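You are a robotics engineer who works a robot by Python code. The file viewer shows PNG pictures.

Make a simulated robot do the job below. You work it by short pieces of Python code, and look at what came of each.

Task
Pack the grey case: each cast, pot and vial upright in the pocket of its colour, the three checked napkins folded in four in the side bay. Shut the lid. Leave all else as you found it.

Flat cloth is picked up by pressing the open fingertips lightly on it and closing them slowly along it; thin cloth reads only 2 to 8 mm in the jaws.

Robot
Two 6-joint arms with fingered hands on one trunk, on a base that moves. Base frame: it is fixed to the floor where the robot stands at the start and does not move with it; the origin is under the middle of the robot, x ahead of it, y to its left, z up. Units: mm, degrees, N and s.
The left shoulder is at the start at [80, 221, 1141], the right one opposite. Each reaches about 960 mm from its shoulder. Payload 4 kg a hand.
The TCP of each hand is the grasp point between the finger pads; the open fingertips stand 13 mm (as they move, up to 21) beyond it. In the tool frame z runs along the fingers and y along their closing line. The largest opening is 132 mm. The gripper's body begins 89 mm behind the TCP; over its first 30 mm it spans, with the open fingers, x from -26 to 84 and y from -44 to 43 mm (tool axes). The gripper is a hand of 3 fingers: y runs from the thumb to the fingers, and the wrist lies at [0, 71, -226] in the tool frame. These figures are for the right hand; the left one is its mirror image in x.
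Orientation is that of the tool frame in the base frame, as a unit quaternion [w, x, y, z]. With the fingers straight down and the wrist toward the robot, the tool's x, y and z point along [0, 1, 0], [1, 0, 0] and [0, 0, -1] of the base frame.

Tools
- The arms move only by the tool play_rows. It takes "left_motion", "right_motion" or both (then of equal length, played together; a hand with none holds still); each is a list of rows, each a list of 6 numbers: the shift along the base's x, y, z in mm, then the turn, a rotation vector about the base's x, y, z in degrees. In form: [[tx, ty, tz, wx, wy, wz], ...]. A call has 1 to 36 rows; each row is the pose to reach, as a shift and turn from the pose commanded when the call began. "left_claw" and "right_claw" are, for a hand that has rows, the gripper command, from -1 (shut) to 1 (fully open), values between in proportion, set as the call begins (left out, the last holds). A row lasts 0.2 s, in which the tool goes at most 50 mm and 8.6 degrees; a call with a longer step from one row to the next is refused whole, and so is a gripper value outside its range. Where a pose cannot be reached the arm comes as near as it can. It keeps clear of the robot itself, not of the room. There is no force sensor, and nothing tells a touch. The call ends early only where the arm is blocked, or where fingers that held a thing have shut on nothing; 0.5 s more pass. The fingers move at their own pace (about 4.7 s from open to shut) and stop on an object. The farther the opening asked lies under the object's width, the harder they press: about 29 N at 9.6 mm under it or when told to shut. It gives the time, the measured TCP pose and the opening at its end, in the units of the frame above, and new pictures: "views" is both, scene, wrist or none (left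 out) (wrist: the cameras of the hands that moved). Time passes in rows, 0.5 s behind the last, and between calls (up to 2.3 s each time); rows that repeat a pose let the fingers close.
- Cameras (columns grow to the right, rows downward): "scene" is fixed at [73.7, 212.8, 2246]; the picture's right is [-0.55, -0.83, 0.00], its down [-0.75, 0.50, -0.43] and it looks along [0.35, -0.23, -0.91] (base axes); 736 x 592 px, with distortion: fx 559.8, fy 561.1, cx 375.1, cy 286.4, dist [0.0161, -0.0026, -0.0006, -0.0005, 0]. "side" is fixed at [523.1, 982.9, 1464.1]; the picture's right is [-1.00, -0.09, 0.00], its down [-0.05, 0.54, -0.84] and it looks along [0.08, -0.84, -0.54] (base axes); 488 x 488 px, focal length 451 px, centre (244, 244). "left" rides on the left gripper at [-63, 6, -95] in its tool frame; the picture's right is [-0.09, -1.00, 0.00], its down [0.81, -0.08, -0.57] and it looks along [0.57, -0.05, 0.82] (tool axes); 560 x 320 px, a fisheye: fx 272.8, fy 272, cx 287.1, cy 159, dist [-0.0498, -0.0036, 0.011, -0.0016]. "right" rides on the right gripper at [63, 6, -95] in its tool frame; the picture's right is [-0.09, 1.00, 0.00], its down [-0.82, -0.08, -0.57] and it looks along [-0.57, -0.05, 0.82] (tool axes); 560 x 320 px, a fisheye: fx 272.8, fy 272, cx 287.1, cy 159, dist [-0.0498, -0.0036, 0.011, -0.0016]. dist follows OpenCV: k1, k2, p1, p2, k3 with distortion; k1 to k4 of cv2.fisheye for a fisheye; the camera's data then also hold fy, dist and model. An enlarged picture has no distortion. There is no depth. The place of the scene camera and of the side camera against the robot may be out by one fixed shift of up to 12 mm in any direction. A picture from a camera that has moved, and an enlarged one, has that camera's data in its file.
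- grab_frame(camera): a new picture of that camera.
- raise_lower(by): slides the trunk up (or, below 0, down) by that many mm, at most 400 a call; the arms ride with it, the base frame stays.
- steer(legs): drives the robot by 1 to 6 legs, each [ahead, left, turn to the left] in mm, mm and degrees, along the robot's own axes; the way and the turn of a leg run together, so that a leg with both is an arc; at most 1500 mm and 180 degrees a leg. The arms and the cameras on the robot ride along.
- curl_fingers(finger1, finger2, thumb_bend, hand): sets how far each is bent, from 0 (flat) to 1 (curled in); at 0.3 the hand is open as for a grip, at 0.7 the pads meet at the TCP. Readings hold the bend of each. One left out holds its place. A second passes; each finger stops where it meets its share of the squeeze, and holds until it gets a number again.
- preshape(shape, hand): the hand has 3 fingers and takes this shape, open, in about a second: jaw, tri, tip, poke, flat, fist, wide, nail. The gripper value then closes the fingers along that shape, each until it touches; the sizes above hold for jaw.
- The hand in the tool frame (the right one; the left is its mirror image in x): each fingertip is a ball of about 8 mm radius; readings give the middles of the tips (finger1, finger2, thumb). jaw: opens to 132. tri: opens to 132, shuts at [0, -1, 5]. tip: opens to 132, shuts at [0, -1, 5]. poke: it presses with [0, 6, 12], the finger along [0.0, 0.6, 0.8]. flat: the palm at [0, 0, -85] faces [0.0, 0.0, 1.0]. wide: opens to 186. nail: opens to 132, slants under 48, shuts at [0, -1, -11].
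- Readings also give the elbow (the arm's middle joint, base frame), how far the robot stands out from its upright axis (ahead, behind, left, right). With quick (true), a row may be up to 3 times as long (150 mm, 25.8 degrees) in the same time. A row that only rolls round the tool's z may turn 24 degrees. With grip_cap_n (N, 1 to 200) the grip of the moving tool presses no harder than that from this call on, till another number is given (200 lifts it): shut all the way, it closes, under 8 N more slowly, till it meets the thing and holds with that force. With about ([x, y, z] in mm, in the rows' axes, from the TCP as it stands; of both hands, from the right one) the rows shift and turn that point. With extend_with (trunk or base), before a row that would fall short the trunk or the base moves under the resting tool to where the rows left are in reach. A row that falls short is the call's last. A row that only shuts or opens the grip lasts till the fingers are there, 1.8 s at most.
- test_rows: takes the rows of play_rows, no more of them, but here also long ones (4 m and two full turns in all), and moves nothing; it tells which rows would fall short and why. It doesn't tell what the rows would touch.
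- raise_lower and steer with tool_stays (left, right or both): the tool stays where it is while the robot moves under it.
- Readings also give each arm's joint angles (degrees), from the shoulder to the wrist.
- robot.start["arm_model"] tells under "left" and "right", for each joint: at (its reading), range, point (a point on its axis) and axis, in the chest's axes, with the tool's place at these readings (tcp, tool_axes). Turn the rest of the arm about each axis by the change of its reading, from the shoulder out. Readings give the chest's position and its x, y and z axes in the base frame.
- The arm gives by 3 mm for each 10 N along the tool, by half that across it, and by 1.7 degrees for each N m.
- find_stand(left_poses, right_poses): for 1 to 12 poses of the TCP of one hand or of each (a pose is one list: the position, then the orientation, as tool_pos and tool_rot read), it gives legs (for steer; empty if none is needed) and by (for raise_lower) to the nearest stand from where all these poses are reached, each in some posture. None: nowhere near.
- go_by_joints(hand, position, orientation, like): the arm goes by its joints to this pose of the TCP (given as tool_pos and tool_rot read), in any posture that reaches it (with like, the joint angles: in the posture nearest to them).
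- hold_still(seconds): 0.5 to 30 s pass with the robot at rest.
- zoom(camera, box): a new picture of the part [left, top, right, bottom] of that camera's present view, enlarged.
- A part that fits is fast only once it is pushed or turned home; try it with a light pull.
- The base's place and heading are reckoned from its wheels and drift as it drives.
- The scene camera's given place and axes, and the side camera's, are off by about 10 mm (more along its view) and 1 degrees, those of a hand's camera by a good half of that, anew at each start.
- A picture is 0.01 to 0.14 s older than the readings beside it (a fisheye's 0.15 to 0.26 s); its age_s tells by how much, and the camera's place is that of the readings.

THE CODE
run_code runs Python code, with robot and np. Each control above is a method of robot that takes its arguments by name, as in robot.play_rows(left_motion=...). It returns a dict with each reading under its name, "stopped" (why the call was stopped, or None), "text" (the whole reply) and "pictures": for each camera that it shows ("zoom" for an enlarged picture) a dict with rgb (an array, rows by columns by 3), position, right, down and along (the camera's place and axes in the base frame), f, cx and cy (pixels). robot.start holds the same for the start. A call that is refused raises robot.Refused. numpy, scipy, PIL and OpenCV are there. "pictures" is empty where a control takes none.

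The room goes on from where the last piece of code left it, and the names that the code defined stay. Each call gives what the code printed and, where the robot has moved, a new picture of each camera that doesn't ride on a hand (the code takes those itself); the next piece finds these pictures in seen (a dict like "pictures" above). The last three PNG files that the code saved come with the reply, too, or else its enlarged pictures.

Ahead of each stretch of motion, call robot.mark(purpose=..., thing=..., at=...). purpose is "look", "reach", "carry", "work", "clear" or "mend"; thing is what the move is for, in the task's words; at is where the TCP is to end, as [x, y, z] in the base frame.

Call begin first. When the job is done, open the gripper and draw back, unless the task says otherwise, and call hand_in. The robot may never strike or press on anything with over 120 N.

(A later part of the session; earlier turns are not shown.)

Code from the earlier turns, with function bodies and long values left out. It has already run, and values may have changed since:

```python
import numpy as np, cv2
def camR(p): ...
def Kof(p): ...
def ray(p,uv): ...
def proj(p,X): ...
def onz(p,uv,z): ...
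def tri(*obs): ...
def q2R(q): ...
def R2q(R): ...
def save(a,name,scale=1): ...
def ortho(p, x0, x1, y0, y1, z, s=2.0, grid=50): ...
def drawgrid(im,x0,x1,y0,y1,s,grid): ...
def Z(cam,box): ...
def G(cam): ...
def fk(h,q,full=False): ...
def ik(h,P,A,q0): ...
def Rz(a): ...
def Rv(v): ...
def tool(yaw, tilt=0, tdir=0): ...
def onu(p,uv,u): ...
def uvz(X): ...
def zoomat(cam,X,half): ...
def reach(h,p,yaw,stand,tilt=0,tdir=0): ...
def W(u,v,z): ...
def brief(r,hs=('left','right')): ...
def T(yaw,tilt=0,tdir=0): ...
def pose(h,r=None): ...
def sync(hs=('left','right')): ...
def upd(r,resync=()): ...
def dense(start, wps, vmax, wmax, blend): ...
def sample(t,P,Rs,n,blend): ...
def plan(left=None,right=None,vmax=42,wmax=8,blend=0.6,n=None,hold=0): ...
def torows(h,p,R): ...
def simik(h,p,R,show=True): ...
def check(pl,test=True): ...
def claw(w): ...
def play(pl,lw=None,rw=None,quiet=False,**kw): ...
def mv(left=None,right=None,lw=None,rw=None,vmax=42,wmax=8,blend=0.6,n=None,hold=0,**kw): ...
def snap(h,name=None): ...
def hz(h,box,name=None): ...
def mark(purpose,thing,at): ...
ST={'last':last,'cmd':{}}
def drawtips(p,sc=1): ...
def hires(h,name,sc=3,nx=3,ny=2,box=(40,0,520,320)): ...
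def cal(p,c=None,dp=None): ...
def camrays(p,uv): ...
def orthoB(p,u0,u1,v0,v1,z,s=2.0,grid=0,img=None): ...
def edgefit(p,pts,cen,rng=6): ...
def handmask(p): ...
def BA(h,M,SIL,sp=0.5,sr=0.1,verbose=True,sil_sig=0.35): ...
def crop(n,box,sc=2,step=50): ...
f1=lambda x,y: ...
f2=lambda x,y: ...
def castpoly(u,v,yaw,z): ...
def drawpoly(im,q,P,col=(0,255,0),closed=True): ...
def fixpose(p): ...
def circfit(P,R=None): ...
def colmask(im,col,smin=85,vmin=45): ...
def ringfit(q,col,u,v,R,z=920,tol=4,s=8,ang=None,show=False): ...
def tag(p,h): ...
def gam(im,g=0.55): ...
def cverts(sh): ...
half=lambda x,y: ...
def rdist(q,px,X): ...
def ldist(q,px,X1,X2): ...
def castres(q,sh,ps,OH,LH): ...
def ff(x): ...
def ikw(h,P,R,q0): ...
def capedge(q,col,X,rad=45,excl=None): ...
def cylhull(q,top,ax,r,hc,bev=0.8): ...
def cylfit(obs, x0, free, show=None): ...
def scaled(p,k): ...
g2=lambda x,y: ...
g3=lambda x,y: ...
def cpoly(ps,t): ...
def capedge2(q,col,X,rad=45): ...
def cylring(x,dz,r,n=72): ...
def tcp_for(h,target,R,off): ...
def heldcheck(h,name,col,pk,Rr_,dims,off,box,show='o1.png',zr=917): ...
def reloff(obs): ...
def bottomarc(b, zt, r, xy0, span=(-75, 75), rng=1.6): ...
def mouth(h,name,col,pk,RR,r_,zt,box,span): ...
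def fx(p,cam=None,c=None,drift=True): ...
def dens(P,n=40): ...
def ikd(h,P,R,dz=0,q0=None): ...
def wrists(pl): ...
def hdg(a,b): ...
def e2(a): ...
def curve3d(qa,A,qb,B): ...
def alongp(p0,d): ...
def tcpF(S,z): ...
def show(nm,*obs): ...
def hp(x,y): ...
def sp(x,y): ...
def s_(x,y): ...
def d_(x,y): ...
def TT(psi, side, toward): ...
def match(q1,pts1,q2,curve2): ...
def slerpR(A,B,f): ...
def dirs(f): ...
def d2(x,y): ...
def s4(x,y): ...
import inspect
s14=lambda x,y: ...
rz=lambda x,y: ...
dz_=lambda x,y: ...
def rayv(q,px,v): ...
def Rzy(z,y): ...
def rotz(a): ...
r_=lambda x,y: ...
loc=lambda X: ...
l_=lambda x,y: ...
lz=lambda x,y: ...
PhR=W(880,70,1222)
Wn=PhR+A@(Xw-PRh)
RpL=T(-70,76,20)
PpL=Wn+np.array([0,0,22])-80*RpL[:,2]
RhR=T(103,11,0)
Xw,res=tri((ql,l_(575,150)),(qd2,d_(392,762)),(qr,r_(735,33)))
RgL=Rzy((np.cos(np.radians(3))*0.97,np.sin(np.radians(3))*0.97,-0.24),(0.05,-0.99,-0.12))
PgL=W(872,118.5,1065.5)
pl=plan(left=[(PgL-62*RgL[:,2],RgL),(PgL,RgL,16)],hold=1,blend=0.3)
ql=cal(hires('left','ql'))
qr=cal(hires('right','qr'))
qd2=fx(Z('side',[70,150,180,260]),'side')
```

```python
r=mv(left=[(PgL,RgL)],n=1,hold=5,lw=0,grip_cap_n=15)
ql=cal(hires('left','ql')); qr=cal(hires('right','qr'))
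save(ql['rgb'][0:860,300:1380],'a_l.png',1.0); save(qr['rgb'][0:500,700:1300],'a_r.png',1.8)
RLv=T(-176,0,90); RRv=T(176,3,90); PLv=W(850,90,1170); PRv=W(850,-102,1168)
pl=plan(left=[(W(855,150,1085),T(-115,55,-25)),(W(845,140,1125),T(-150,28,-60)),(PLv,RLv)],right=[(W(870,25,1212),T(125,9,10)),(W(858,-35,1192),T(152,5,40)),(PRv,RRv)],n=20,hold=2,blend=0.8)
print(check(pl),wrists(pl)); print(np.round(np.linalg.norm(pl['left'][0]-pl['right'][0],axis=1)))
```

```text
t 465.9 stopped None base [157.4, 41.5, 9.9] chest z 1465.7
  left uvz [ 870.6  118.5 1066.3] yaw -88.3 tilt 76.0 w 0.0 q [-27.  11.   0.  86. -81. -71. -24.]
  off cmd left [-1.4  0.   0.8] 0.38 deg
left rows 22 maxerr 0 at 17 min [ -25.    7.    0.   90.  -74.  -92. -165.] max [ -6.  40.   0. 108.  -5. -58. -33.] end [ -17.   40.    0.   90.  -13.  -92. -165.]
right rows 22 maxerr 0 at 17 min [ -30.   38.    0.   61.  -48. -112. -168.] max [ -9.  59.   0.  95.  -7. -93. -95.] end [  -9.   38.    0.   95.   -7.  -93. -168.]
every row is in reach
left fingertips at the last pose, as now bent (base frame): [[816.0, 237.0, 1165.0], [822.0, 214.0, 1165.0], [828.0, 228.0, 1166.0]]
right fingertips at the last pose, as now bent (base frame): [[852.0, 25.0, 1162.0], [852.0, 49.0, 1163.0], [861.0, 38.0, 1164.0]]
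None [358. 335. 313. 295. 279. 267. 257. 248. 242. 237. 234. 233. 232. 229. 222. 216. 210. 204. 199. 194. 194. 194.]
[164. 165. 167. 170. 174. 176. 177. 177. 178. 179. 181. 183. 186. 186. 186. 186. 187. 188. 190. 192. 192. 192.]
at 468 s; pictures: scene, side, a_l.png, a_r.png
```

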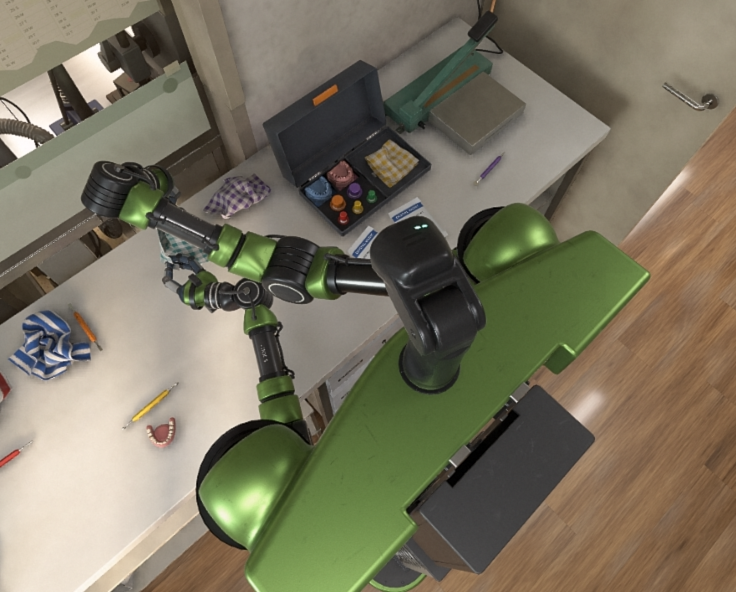

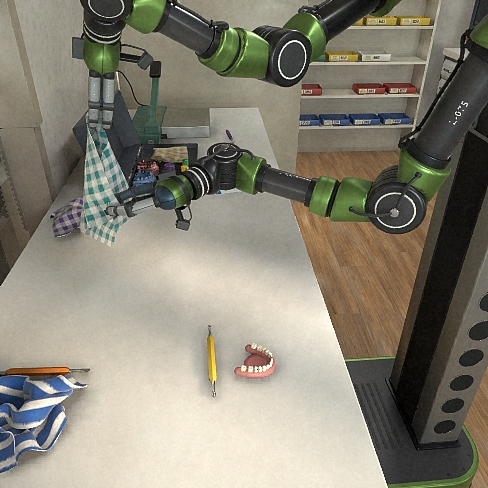

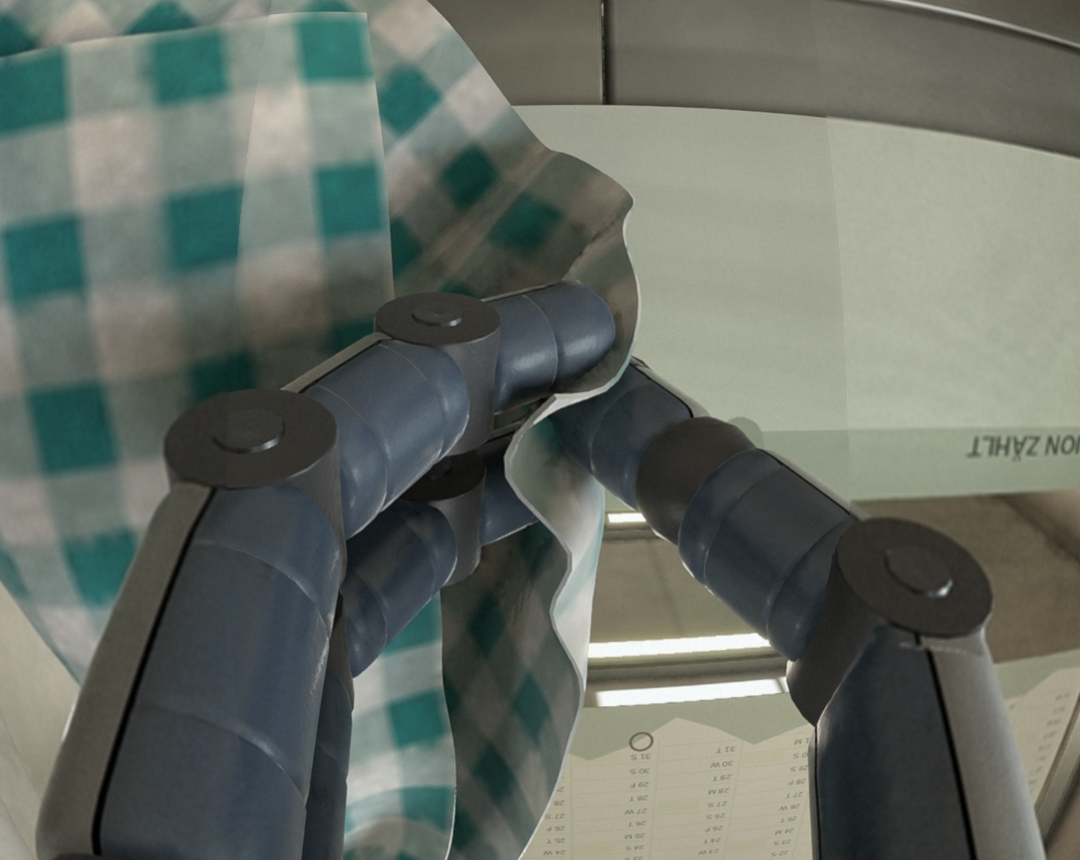

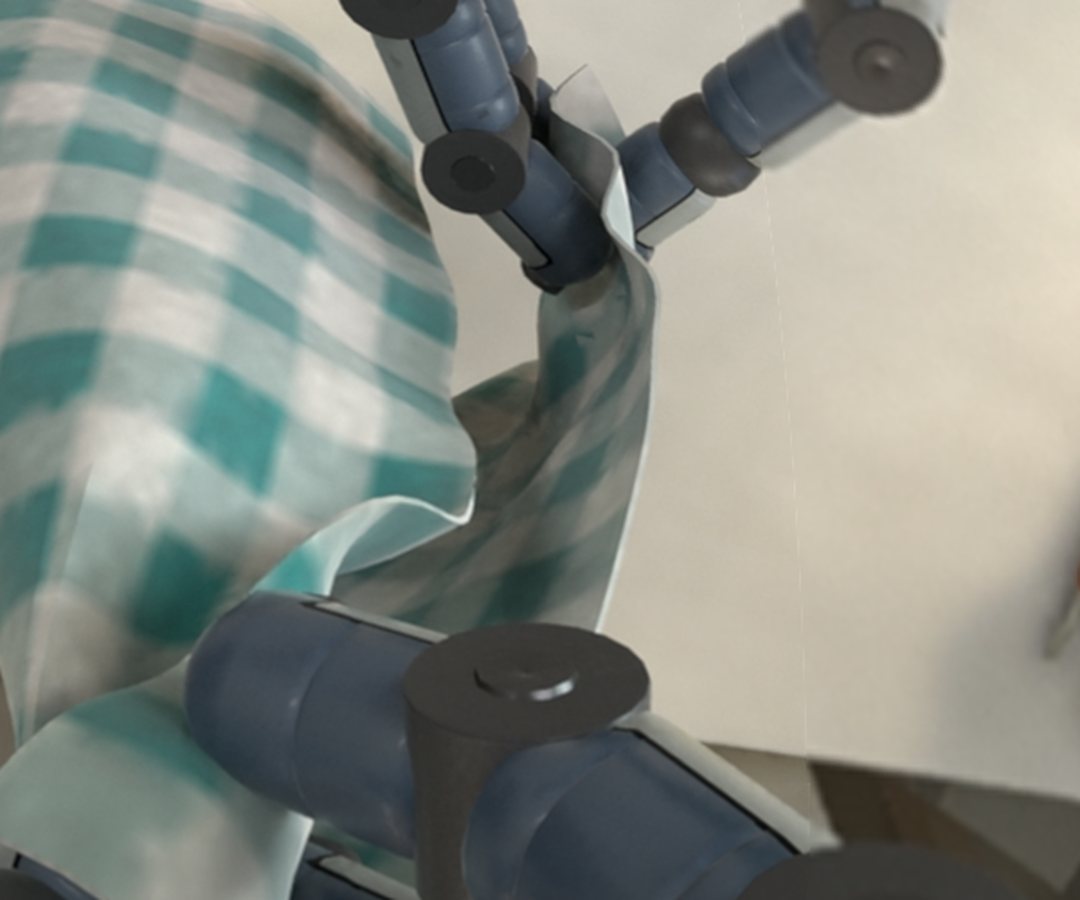

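```python
PLv=W(850,82,1170); PRv=W(850,-100,1168)
pl=plan(left=[(W(858,138,1095),T(-115,55,-25)),(W(848,122,1135),T(-150,28,-60)),(PLv,RLv)],right=[(W(870,28,1210),T(127,9,10)),(W(858,-38,1188),T(155,5,40)),(PRv,RRv)],n=20,hold=3,blend=0.8)
print(check(pl),wrists(pl)); d=np.linalg.norm(pl['left'][0]-pl['right'][0],axis=1); print(np.round(d))
mark('mend','teal checked napkin',PRv)
r=play(pl)
ql=cal(hires('left','ql')); qd2=fx(Z('side',[70,90,220,240]),'side'); qs=fx(Z('scene',[160,180,300,320]),'scene')
save(qs['rgb'],'a_s.png',1.4); save(qd2['rgb'],'a_d.png',2); save(ql['rgb'][0:860,300:1380],'a_l.png',1.0)
```

```text
left rows 23 maxerr 0 at 17 min [ -25.    8.    0.   90.  -74.  -92. -164.] max [ -8.  40.   0. 108.  -7. -60. -33.] end [ -17.   40.    0.   90.  -13.  -92. -164.]
right rows 23 maxerr 0 at 17 min [ -30.   38.    0.   61.  -48. -112. -167.] max [-10.  59.   0.  95.  -7. -93. -95.] end [ -10.   38.    0.   95.   -7.  -93. -167.]
every row is in reach
left fingertips at the last pose, as now bent (base frame): [[818.0, 230.0, 1165.0], [823.0, 206.0, 1165.0], [829.0, 220.0, 1166.0]]
right fingertips at the last pose, as now bent (base frame): [[852.0, 27.0, 1162.0], [852.0, 51.0, 1163.0], [861.0, 40.0, 1164.0]]
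None [357. 332. 308. 286. 267. 251. 239. 228. 220. 214. 210. 208. 207. 204. 200. 196. 193. 190. 187. 184. 184. 184. 184.]
[161. 158. 157. 156. 156. 156. 155. 155. 155. 155. 157. 159. 161. 163. 164. 167. 170. 173. 177. 182. 182. 182. 182.]
t 473.1 stopped None base [157.4, 41.5, 9.9] chest z 1465.7
  left uvz [ 848.6   82.1 1170.5] yaw -175.7 tilt 0.2 w 0.0 q [ -18.   40.    0.   91.  -13.  -93. -164.]
  right uvz [ 849.9 -101.4 1168.2] yaw 175.8 tilt 3.3 w 0.0 q [ -10.   38.    0.   95.   -7.  -93. -167.]
  off cmd left [-1.4  0.1  0.5] 0.38 deg
  off cmd right [-0.1 -1.4  0.2] 0.31 deg
at 473 s; pictures: scene, side, a_s.png, a_d.png, a_l.png
```

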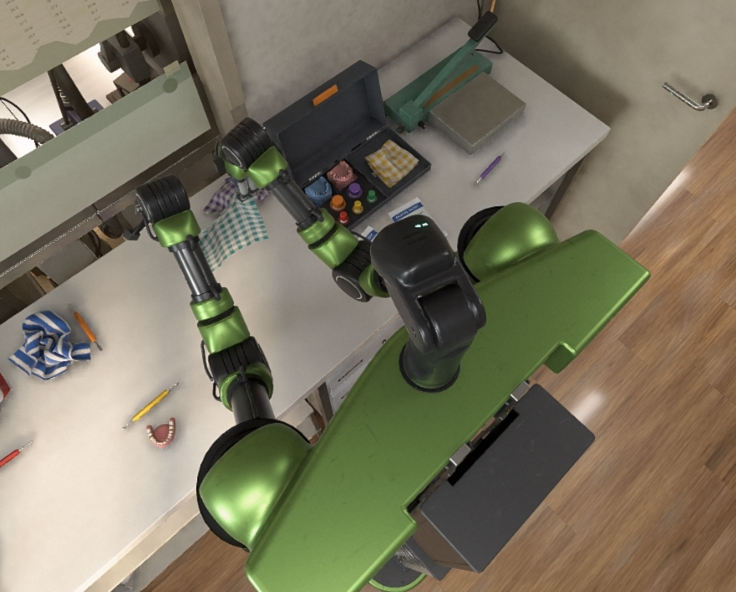

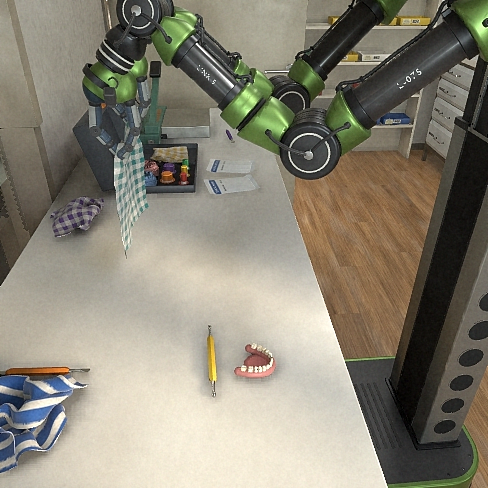

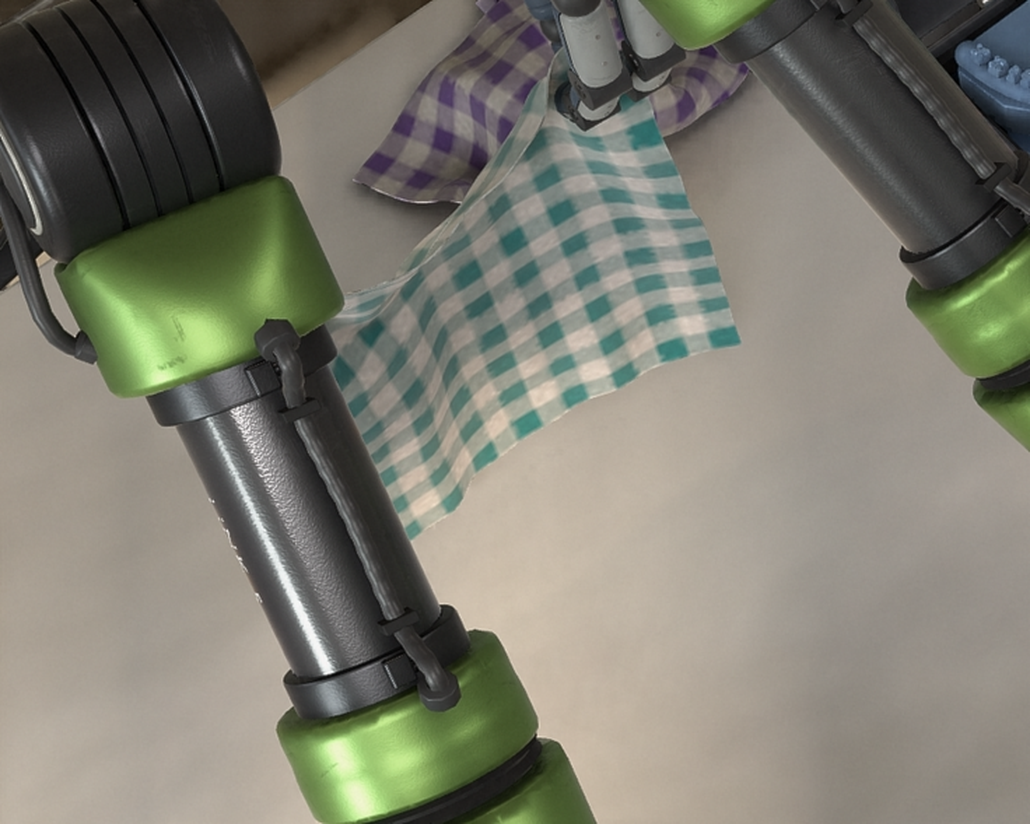

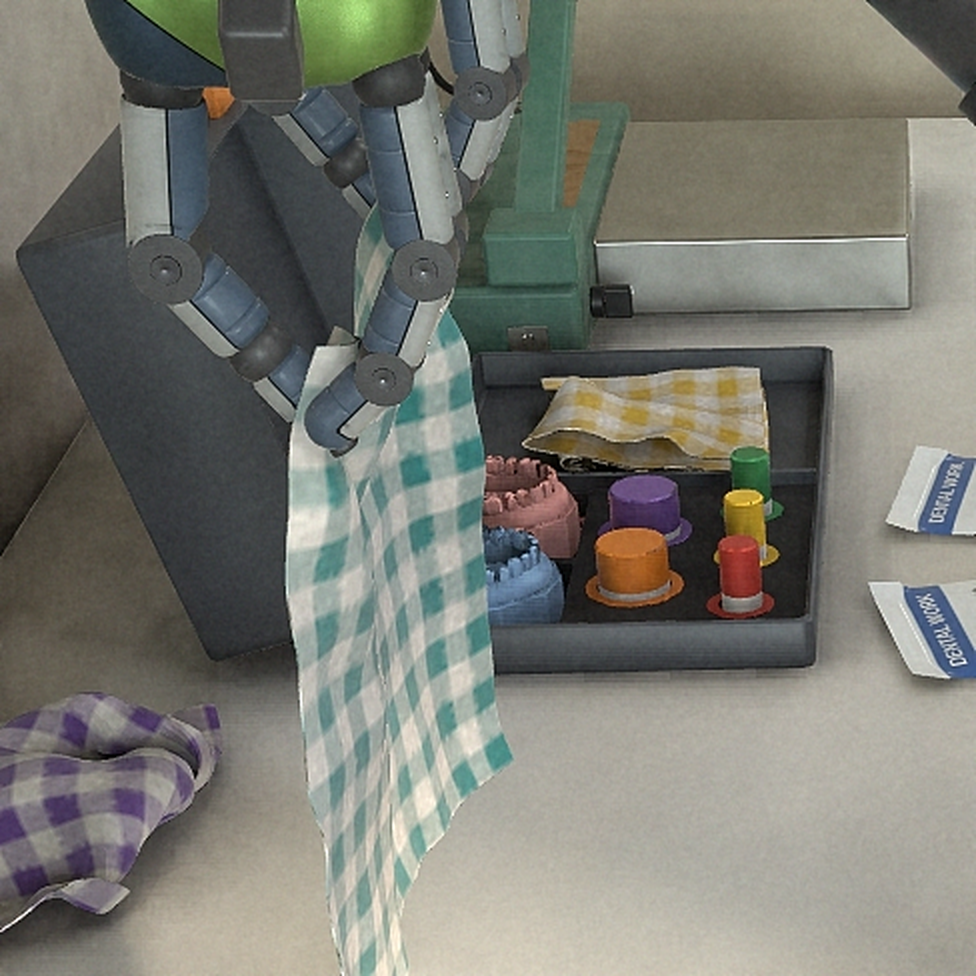

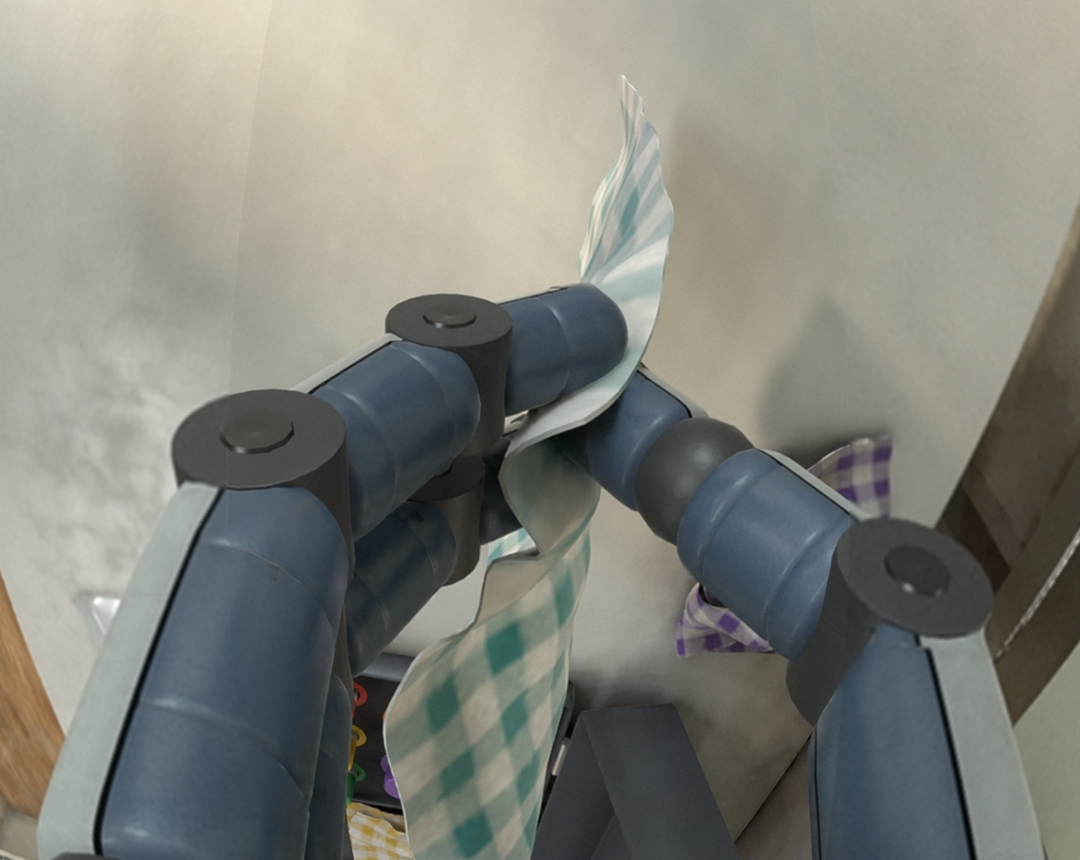

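```python
qd3=fx(Z('side',[90,180,180,270]),'side')
X,res=tri((qs,s14(740,343)),(qd2,d_(513,763))); print('T3',np.round(uvz(X),1),np.round(res,1))
save(qd3['rgb'],'a_d.png',2)
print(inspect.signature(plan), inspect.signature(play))
```

```text
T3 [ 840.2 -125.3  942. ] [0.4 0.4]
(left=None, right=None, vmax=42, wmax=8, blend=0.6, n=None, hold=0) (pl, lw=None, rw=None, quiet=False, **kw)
at 473 s; pictures: a_d.png
```

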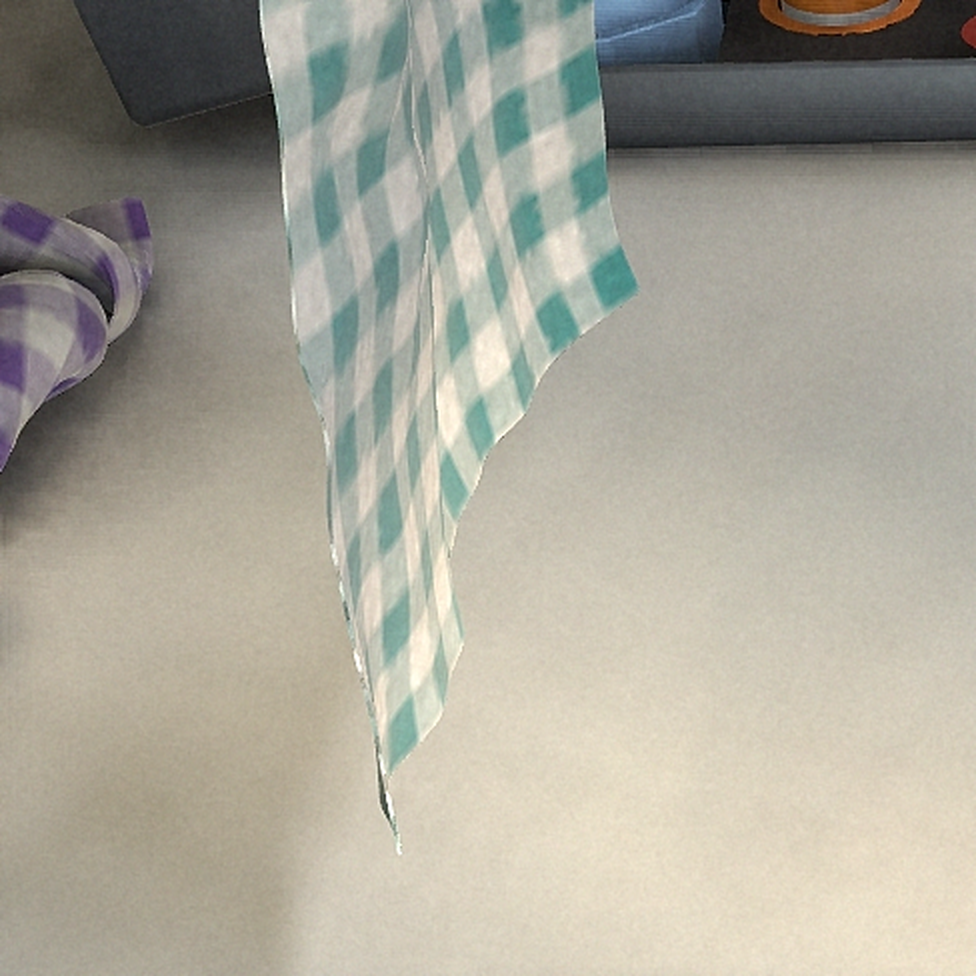

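```python
X,res=tri((ql,l_(622,73)),(qd3,d_(400,853))); print('C',np.round(uvz(X),1),np.round(res,1))
def sweep(pts,vL,vR,dzl=0,dul=0):
    L=[(W(u+dul,vL,z+dzl),T(-176,t,180)) for u,z,t in pts]; R_=[(W(u,vR,z),T(176,t,180)) for u,z,t in pts]; return L,R_
L,R_=sweep([(868,1132,0),(845,1116,0),(815,1104,0),(754,1072,0),(706,1027,0),(683,990,0)],84,-102)
pl=plan(left=L,right=R_,vmax=24,hold=1); print(check(pl),wrists(pl))
```

```text
C [862.5 110.8 946.7] [1.5 1.5]
left rows 13 maxerr 0 at 9 min [ -24.    6.    0.   86.  -18.  -88. -164.] max [ -17.   40.    0.  111.  -13.  -80. -155.] end [ -24.    6.    0.  111.  -18.  -80. -155.]
right rows 13 maxerr 0 at 1 min [ -16.    3.    0.   91.  -13.  -89. -168.] max [ -10.   37.    0.  115.   -8.  -79. -162.] end [ -16.    3.    0.  115.  -13.  -79. -162.]
every row is in reach
left fingertips at the last pose, as now bent (base frame): [[654.0, 205.0, 985.0], [658.0, 181.0, 985.0], [663.0, 195.0, 986.0]]
right fingertips at the last pose, as now bent (base frame): [[690.0, -2.0, 984.0], [687.0, 21.0, 984.0], [696.0, 10.0, 986.0]]
None [180. 177. 176. 176. 176. 176. 176. 176. 176. 176. 176. 176. 176.]
at 473 s; pictures: scene, side
```

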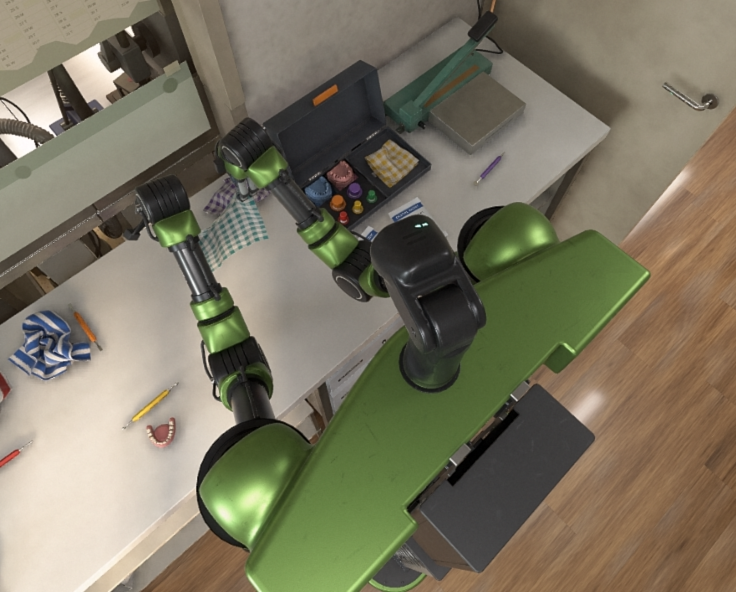

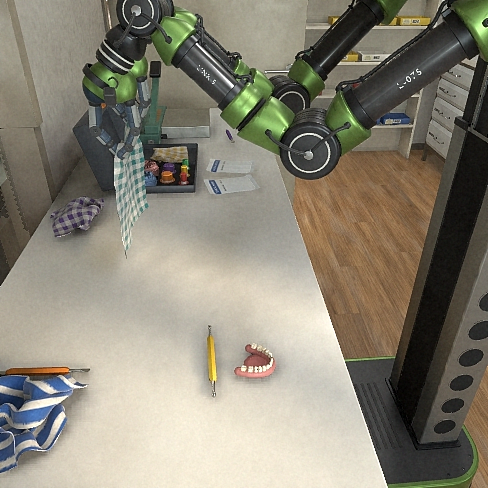

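```python
L,R_=sweep([(865,1138,0),(843,1123,0),(813,1110,0),(754,1078,0),(706,1030,0),(683,992,0)],86,-104)
pl=plan(left=L,right=R_,vmax=22,hold=1)
mark('work','teal checked napkin',R_[-1][0])
r=play(pl)
qd2=fx(Z('side',[90,160,230,300]),'side'); qs=fx(Z('scene',[170,205,310,345]),'scene'); ql=cal(hires('left','ql')); qr=cal(hires('right','qr'))
save(qs['rgb'],'a_s.png',1.4); save(qd2['rgb'],'a_d.png',2); save(np.vstack([ql['rgb'][0:700],qr['rgb'][0:700]]),'a_l.png',0.75)
```

```text
t 477.2 stopped None base [157.4, 41.5, 9.9] chest z 1465.7
  left uvz [681.6  85.6 992.6] yaw -175.7 tilt 0.2 w 0.0 q [ -24.    6.    0.  111.  -17.  -81. -155.]
  right uvz [ 682.6 -105.7  992.5] yaw 175.8 tilt 0.1 w 0.0 q [ -15.    3.    0.  115.  -13.  -80. -162.]
  off cmd left [-1.4 -0.4  0.6] 0.38 deg
  off cmd right [-0.4 -1.7  0.5] 0.20 deg
at 477 s; pictures: scene, side, a_s.png, a_d.png, a_l.png
```

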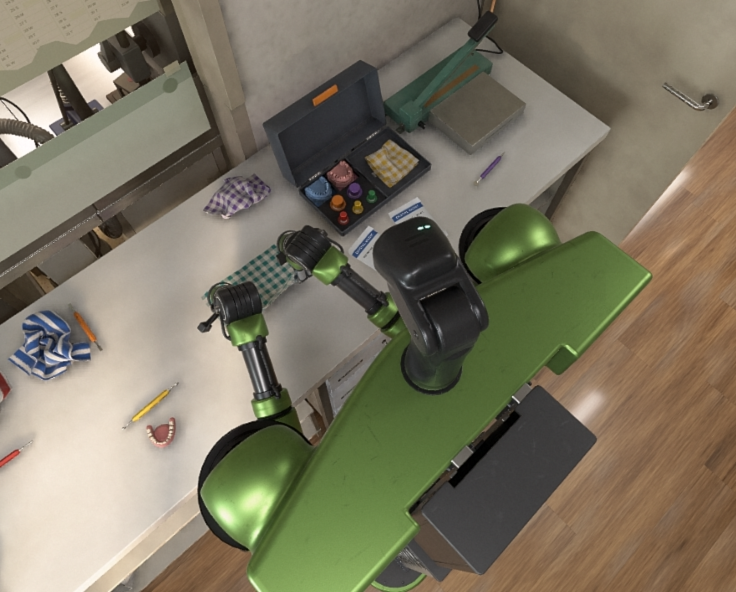

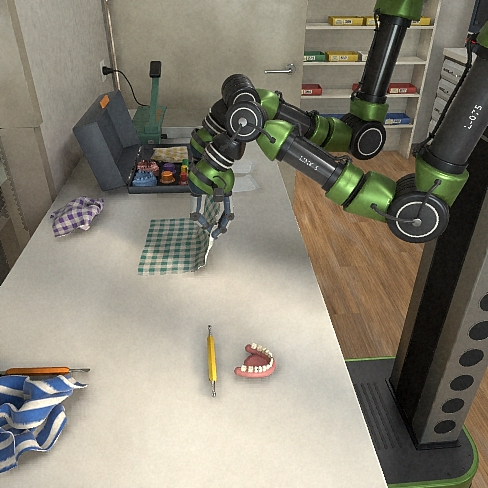

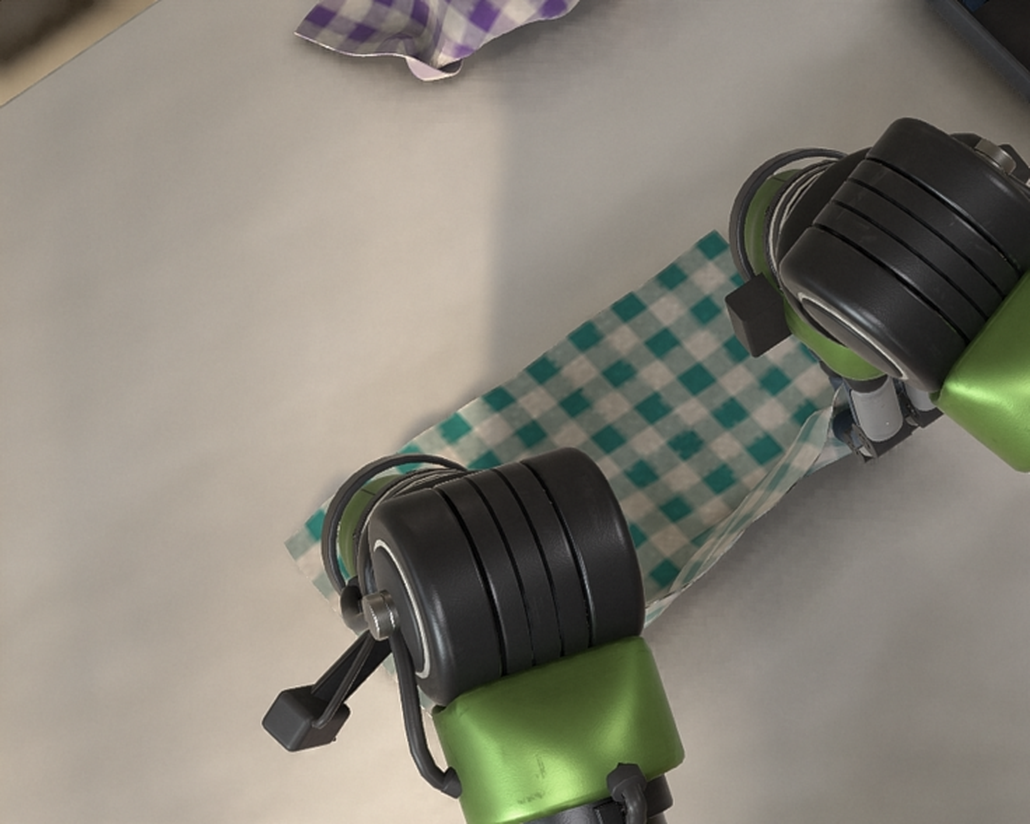

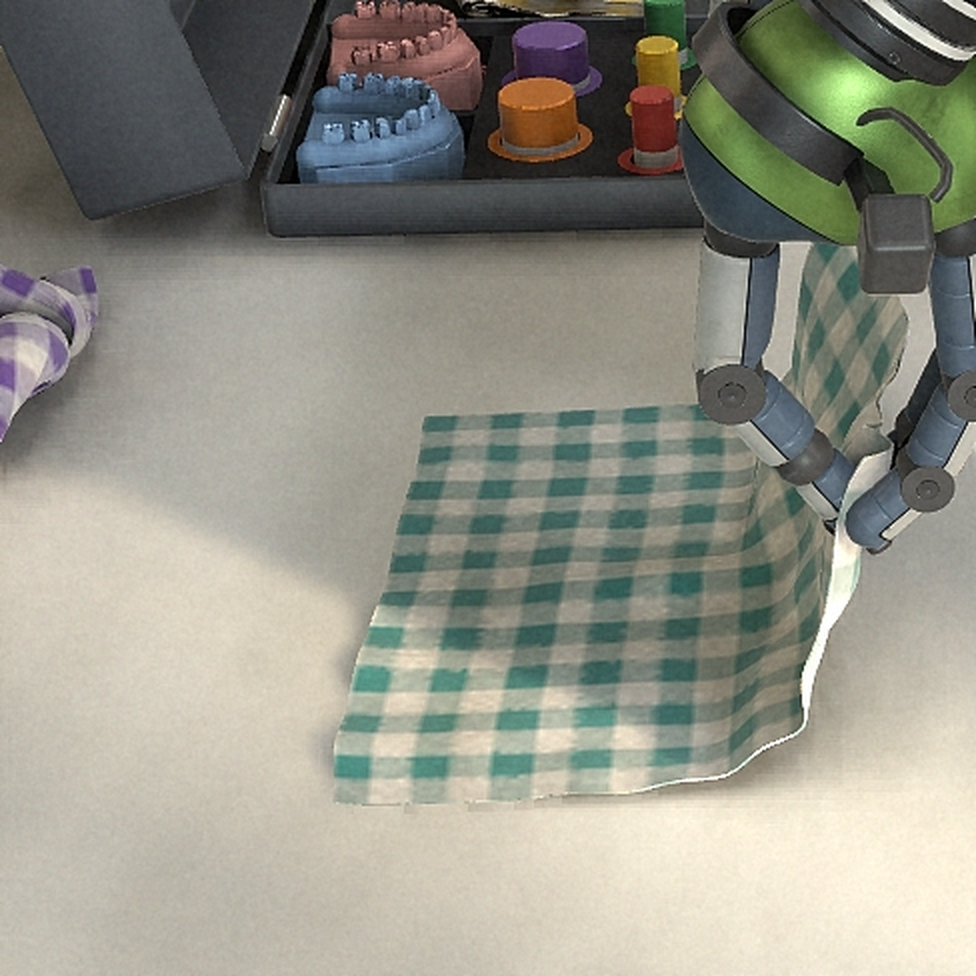

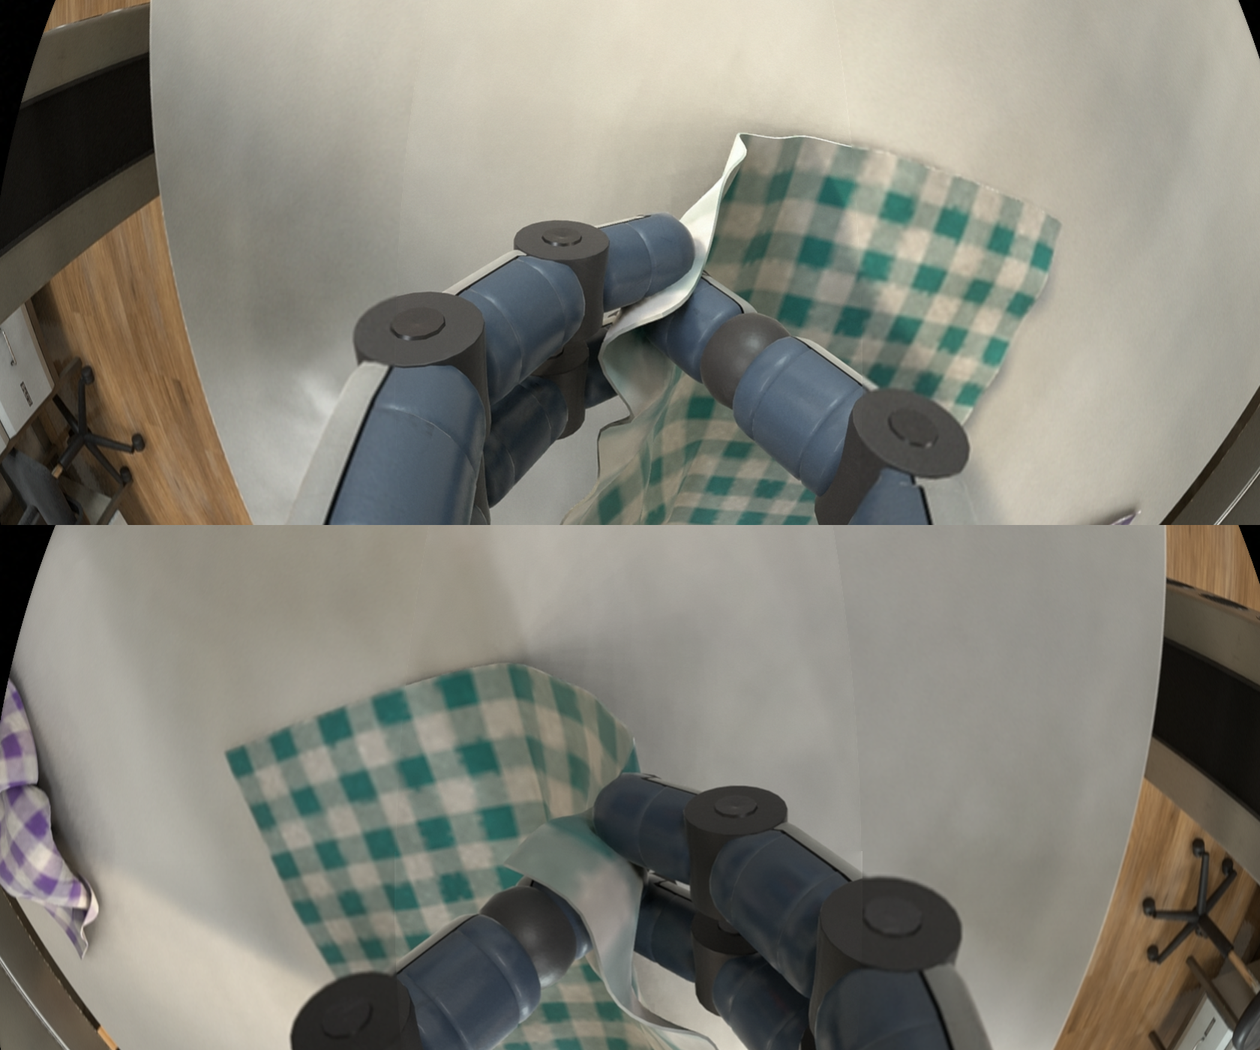

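```python
zt=901.5
print('T3',uvz(onz(qs,s14(715,229),zt)),uvz(onz(qd2,d_(425,416),zt)),uvz(onz(qr,(225/.75,227/.75),zt)))
print('C',uvz(onz(qs,s14(285,545),zt)),uvz(onz(qd2,d_(335,800),zt)),uvz(onz(ql,(1062/.75,220/.75),zt)))
print('G mid',uvz(onz(qr,(450/.75,148/.75),zt)),'E2 mid',uvz(onz(ql,(870/.75,147/.75),zt)))
print(np.round(ST['last']['left_fingertips'],1),np.round(ST['last']['right_fingertips'],1))
```

```text
T3 [ 839.  -135.7  901.5] [ 839.8 -133.5  901.5] [ 839.1 -133.1  901.5]
C [843.  104.6 901.5] [844.4 106.4 901.5] [844.6 110.9 901.5]
G mid [ 736.8 -133.8  901.5] E2 mid [750.2 112.1 901.5]
[[-11.9   1.9   5.8]
 [ 11.8   4.4   5.8]
 [  0.1  -4.1   4.8]] [[ 11.5   2.2   5.8]
 [-12.3   2.2   6.8]
 [ -0.2  -6.3   3.4]]
at 477 s; pictures: none, as the robot has not moved
```

```python
RLf=T(-181,14,178); RRf=T(178,12,178)
L=[(W(722,86,996),slerpR(ST['cmd']['left'][1],RLf,0.35)),(W(765,87,975),slerpR(ST['cmd']['left'][1],RLf,0.75)),(W(799,87,940),RLf)]
R_=[(W(718,-105,996),slerpR(ST['cmd']['right'][1],RRf,0.35)),(W(760,-107,975),slerpR(ST['cmd']['right'][1],RRf,0.75)),(W(793,-108,940),RRf)]
pl=plan(left=L,right=R_,vmax=20,hold=1); print(check(pl),wrists(pl))
mark('work','teal checked napkin',R_[-1][0])
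r=play(pl)
qd2=fx(Z('side',[110,180,220,290]),'side'); ql=cal(hires('left','ql')); qr=cal(hires('right','qr'))
save(qd2['rgb'],'a_d.png',2); save(np.vstack([ql['rgb'][0:700],qr['rgb'][0:700]]),'a_l.png',0.8)
```

```text
left rows 8 maxerr 0 at 6 min [ -22.   10.    0.   70.  -15.  -83. -165.] max [ -16.   30.    0.  106.   -7.  -74. -158.] end [ -16.   30.    0.   70.   -7.  -74. -165.]
right rows 8 maxerr 0 at 6 min [ -14.    7.    0.   78.  -11.  -82. -167.] max [ -10.   24.    0.  110.   -6.  -75. -164.] end [ -10.   24.    0.   78.   -6.  -75. -167.]
every row is in reach
left fingertips at the last pose, as now bent (base frame): [[768.0, 227.0, 935.0], [770.0, 203.0, 936.0], [776.0, 216.0, 935.0]]
right fingertips at the last pose, as now bent (base frame): [[798.0, 9.0, 935.0], [795.0, 33.0, 935.0], [805.0, 22.0, 935.0]]
None [183. 185. 188. 190. 192. 193. 194. 194.]
t 479.5 stopped None base [157.4, 41.5, 9.9] chest z 1465.7
  left uvz [797.5  86.6 940.8] yaw 179.2 tilt 14.0 w 0.0 q [ -16.   29.    0.   71.   -7.  -75. -165.]
  right uvz [ 792.1 -108.6  940.4] yaw 177.8 tilt 11.9 w 0.0 q [ -10.   24.    0.   79.   -6.  -75. -167.]
  off cmd left [-1.5 -0.4  0.8] 0.19 deg
  off cmd right [-0.9 -0.6  0.4] 0.25 deg
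at 480 s; pictures: scene, side, a_d.png, a_l.png
```

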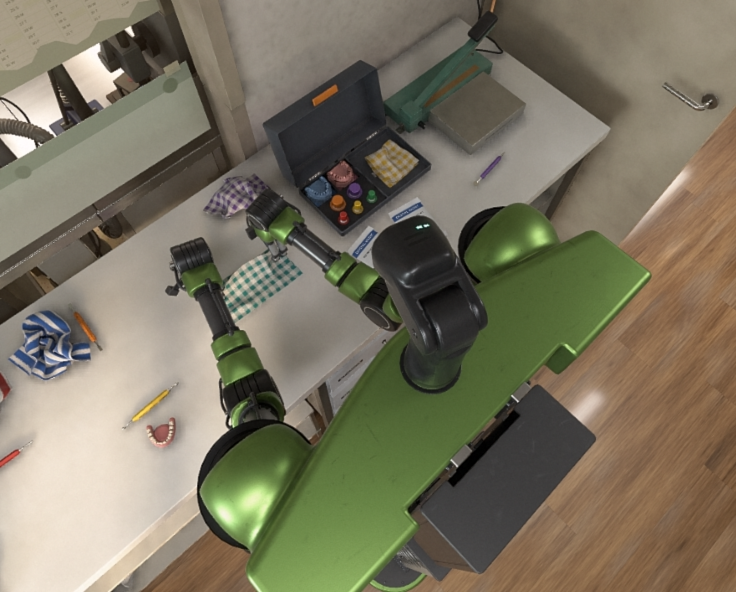

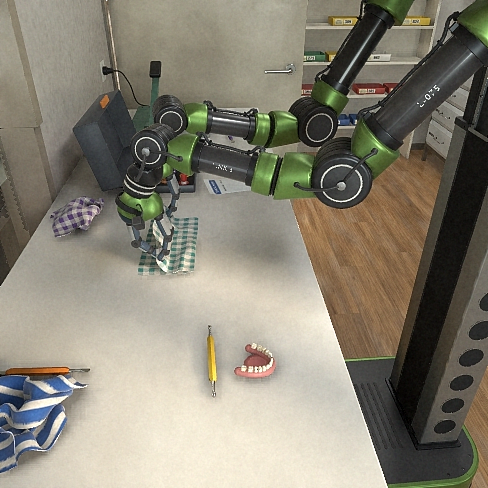

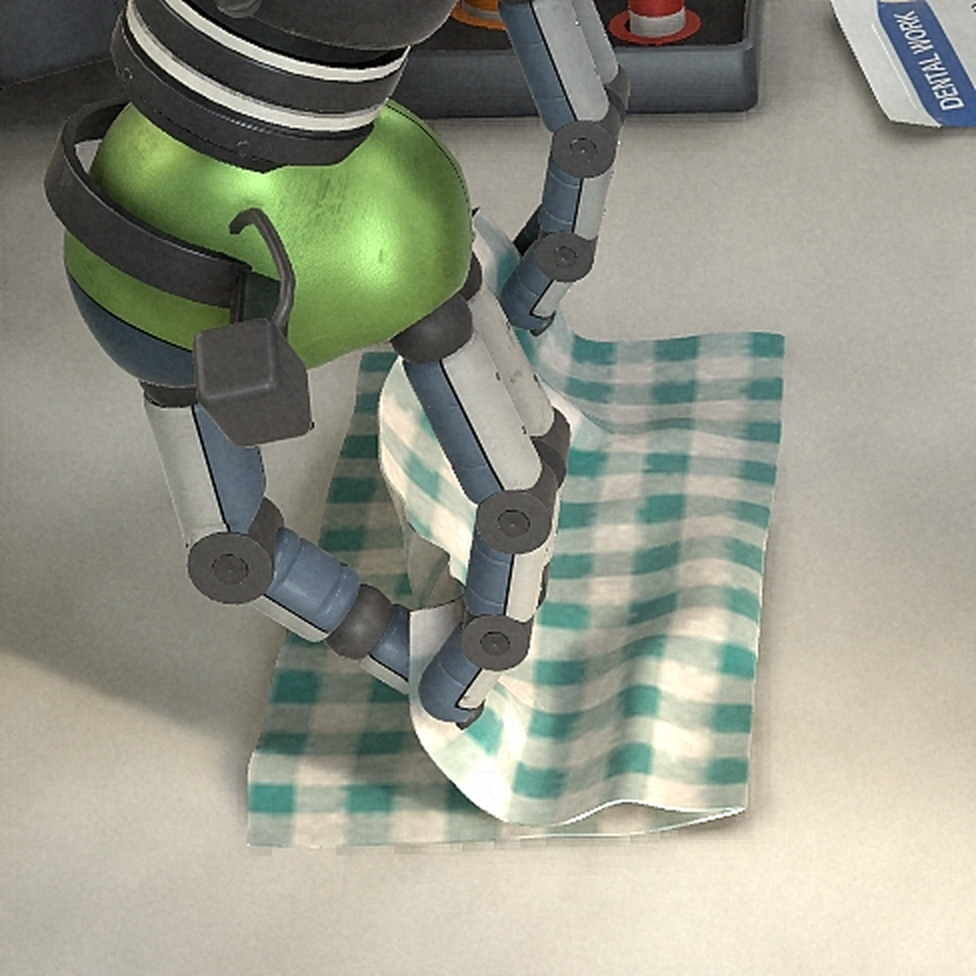

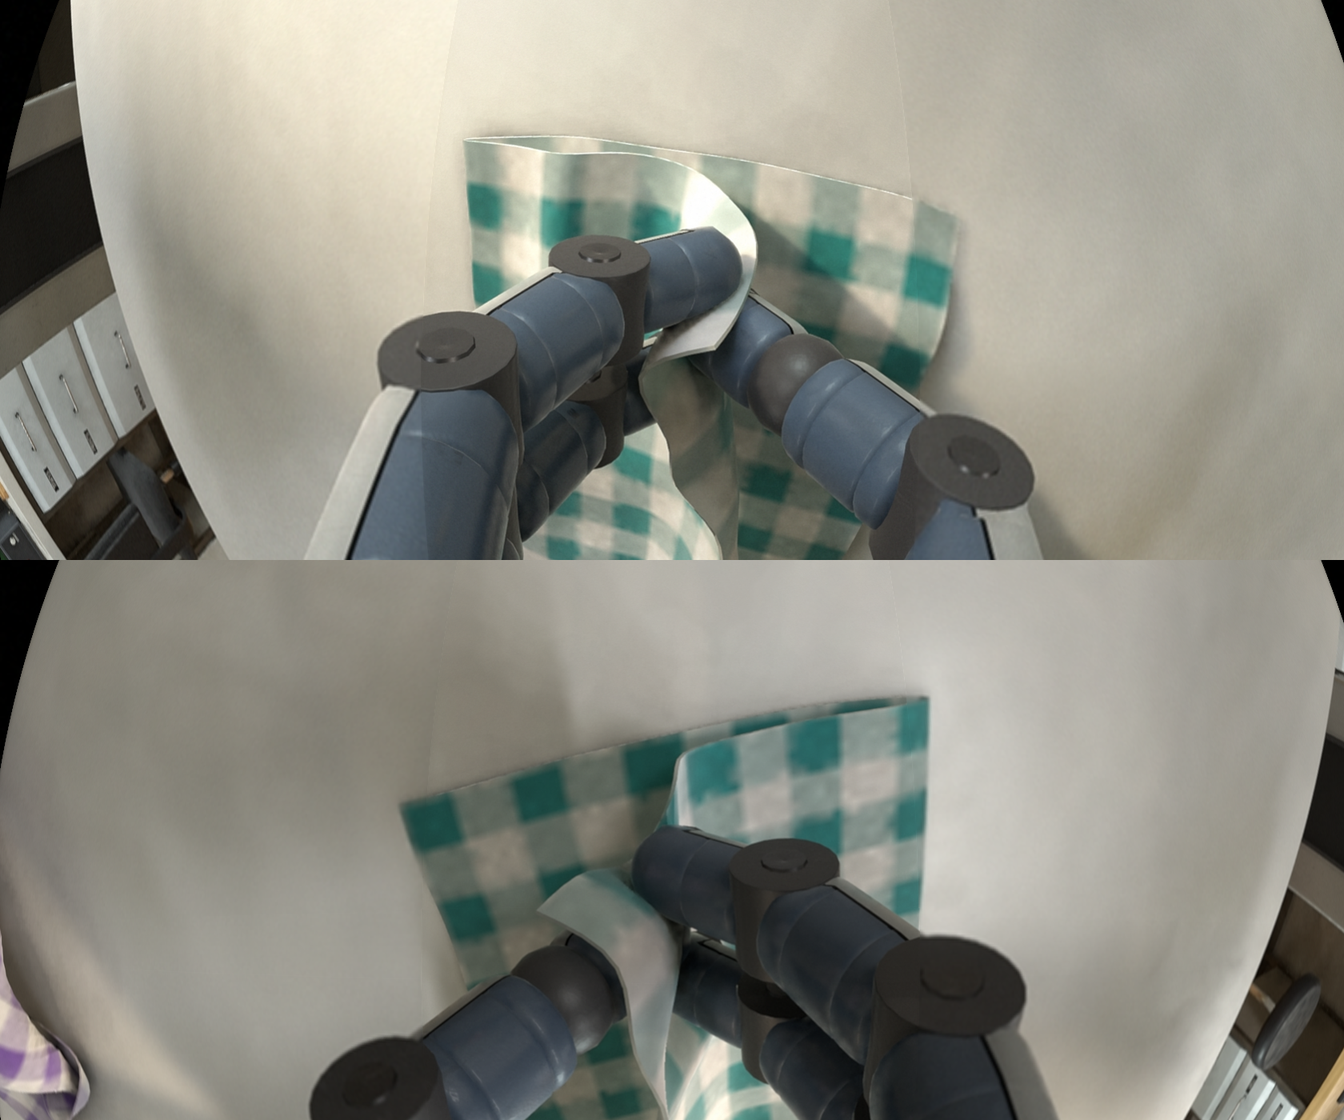

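```python
for n,p in [('C',(247,845)),('foldL',(745,810)),('foldR',(783,334)),('T3',(362,353))]: print(n,np.round(uvz(onz(qd2,d_(*p),902.5)),1))
print(np.round(uvz(onz(ql,(464/.8,140/.8),902.5)),1),np.round(uvz(onz(ql,(958/.8,217/.8),901.5)),1))
print(np.round(uvz(onz(qr,(929/.8,137/.8),902.5)),1),np.round(uvz(onz(qr,(400/.8,243/.8),901.5)),1))
```

```text
C [844.4 109.5 902.5]
foldL [725.9 104.7 902.5]
foldR [ 718.4 -132.7  902.5]
T3 [ 839.9 -131.1  902.5]
[724.1 108.2 902.5] [844.4 108.9 901.5]
[ 719.9 -133.7  902.5] [ 840.  -133.8  901.5]
at 480 s; pictures: none, as the robot has not moved
```

```python
r=mv(left=[(W(810,88,921),RLf)],right=[(W(804,-109,921),RRf)],n=2)
r=mv(left=[(W(810,88,921),RLf)],right=[(W(804,-109,921),RRf)],n=1,hold=1,lw=20,rw=20)
mark('clear','teal checked napkin',W(850,-109,1010))
pl=plan(left=[(W(850,88,922),RLf,14),(W(862,92,945),RLf),(W(850,130,1020),T(-180,6,178))],right=[(W(845,-109,922),RRf,14),(W(857,-111,945),RRf),(W(845,-130,1020),T(172,6,178))],blend=0.4)
r=play(pl)
qd2=fx(Z('side',[110,180,220,290]),'side'); ql=cal(hires('left','ql')); qr=cal(hires('right','qr')); qs=fx(Z('scene',[190,225,310,345]),'scene')
save(qd2['rgb'],'a_d.png',2); save(np.vstack([ql['rgb'][0:800],qr['rgb'][0:800]]),'a_l.png',0.75); save(qs['rgb'],'a_s.png',1.4)
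```

```text
t 480.5 stopped None base [157.4, 41.5, 9.9] chest z 1465.7
  left uvz [808.5  88.1 921.5] yaw 179.2 tilt 14.1 w 0.0 q [ -16.   31.    0.   65.   -7.  -71. -165.]
  right uvz [ 804.1 -110.   921.7] yaw 177.8 tilt 11.9 w 0.0 q [  -9.   25.    0.   74.   -6.  -71. -167.]
  off cmd left [-1.5  0.1  0.5] 0.25 deg
  off cmd right [ 0.1 -1.   0.7] 0.25 deg
t 481.8 stopped None base [157.4, 41.5, 9.9] chest z 1465.7
  left uvz [808.6  88.2 921.2] yaw 179.2 tilt 14.1 w 22.2 q [ -16.   31.    0.   65.   -7.  -70. -165.]
  right uvz [ 804.  -110.   921.5] yaw 177.8 tilt 11.9 w 20.2 q [  -9.   25.    0.   74.   -6.  -71. -167.]
  off cmd left [-1.4  0.2  0.2] 0.25 deg
  off cmd right [ 0.  -1.   0.5] 0.25 deg
t 483.6 stopped None base [157.3, 41.5, 9.9] chest z 1465.7
  left uvz [ 848.8  130.1 1020.4] yaw 179.9 tilt 6.3 w 22.2 q [ -12.   32.    0.   78.   -6.  -77. -169.]
  right uvz [ 844.7 -130.6 1020.2] yaw 171.8 tilt 6.0 w 19.8 q [  -8.   30.    0.   82.  -10.  -79. -165.]
  off cmd left [-1.2  0.1  0.4] 0.29 deg
  off cmd right [-0.3 -0.6  0.2] 0.30 deg
at 484 s; pictures: scene, side, a_d.png, a_l.png, a_s.png
```

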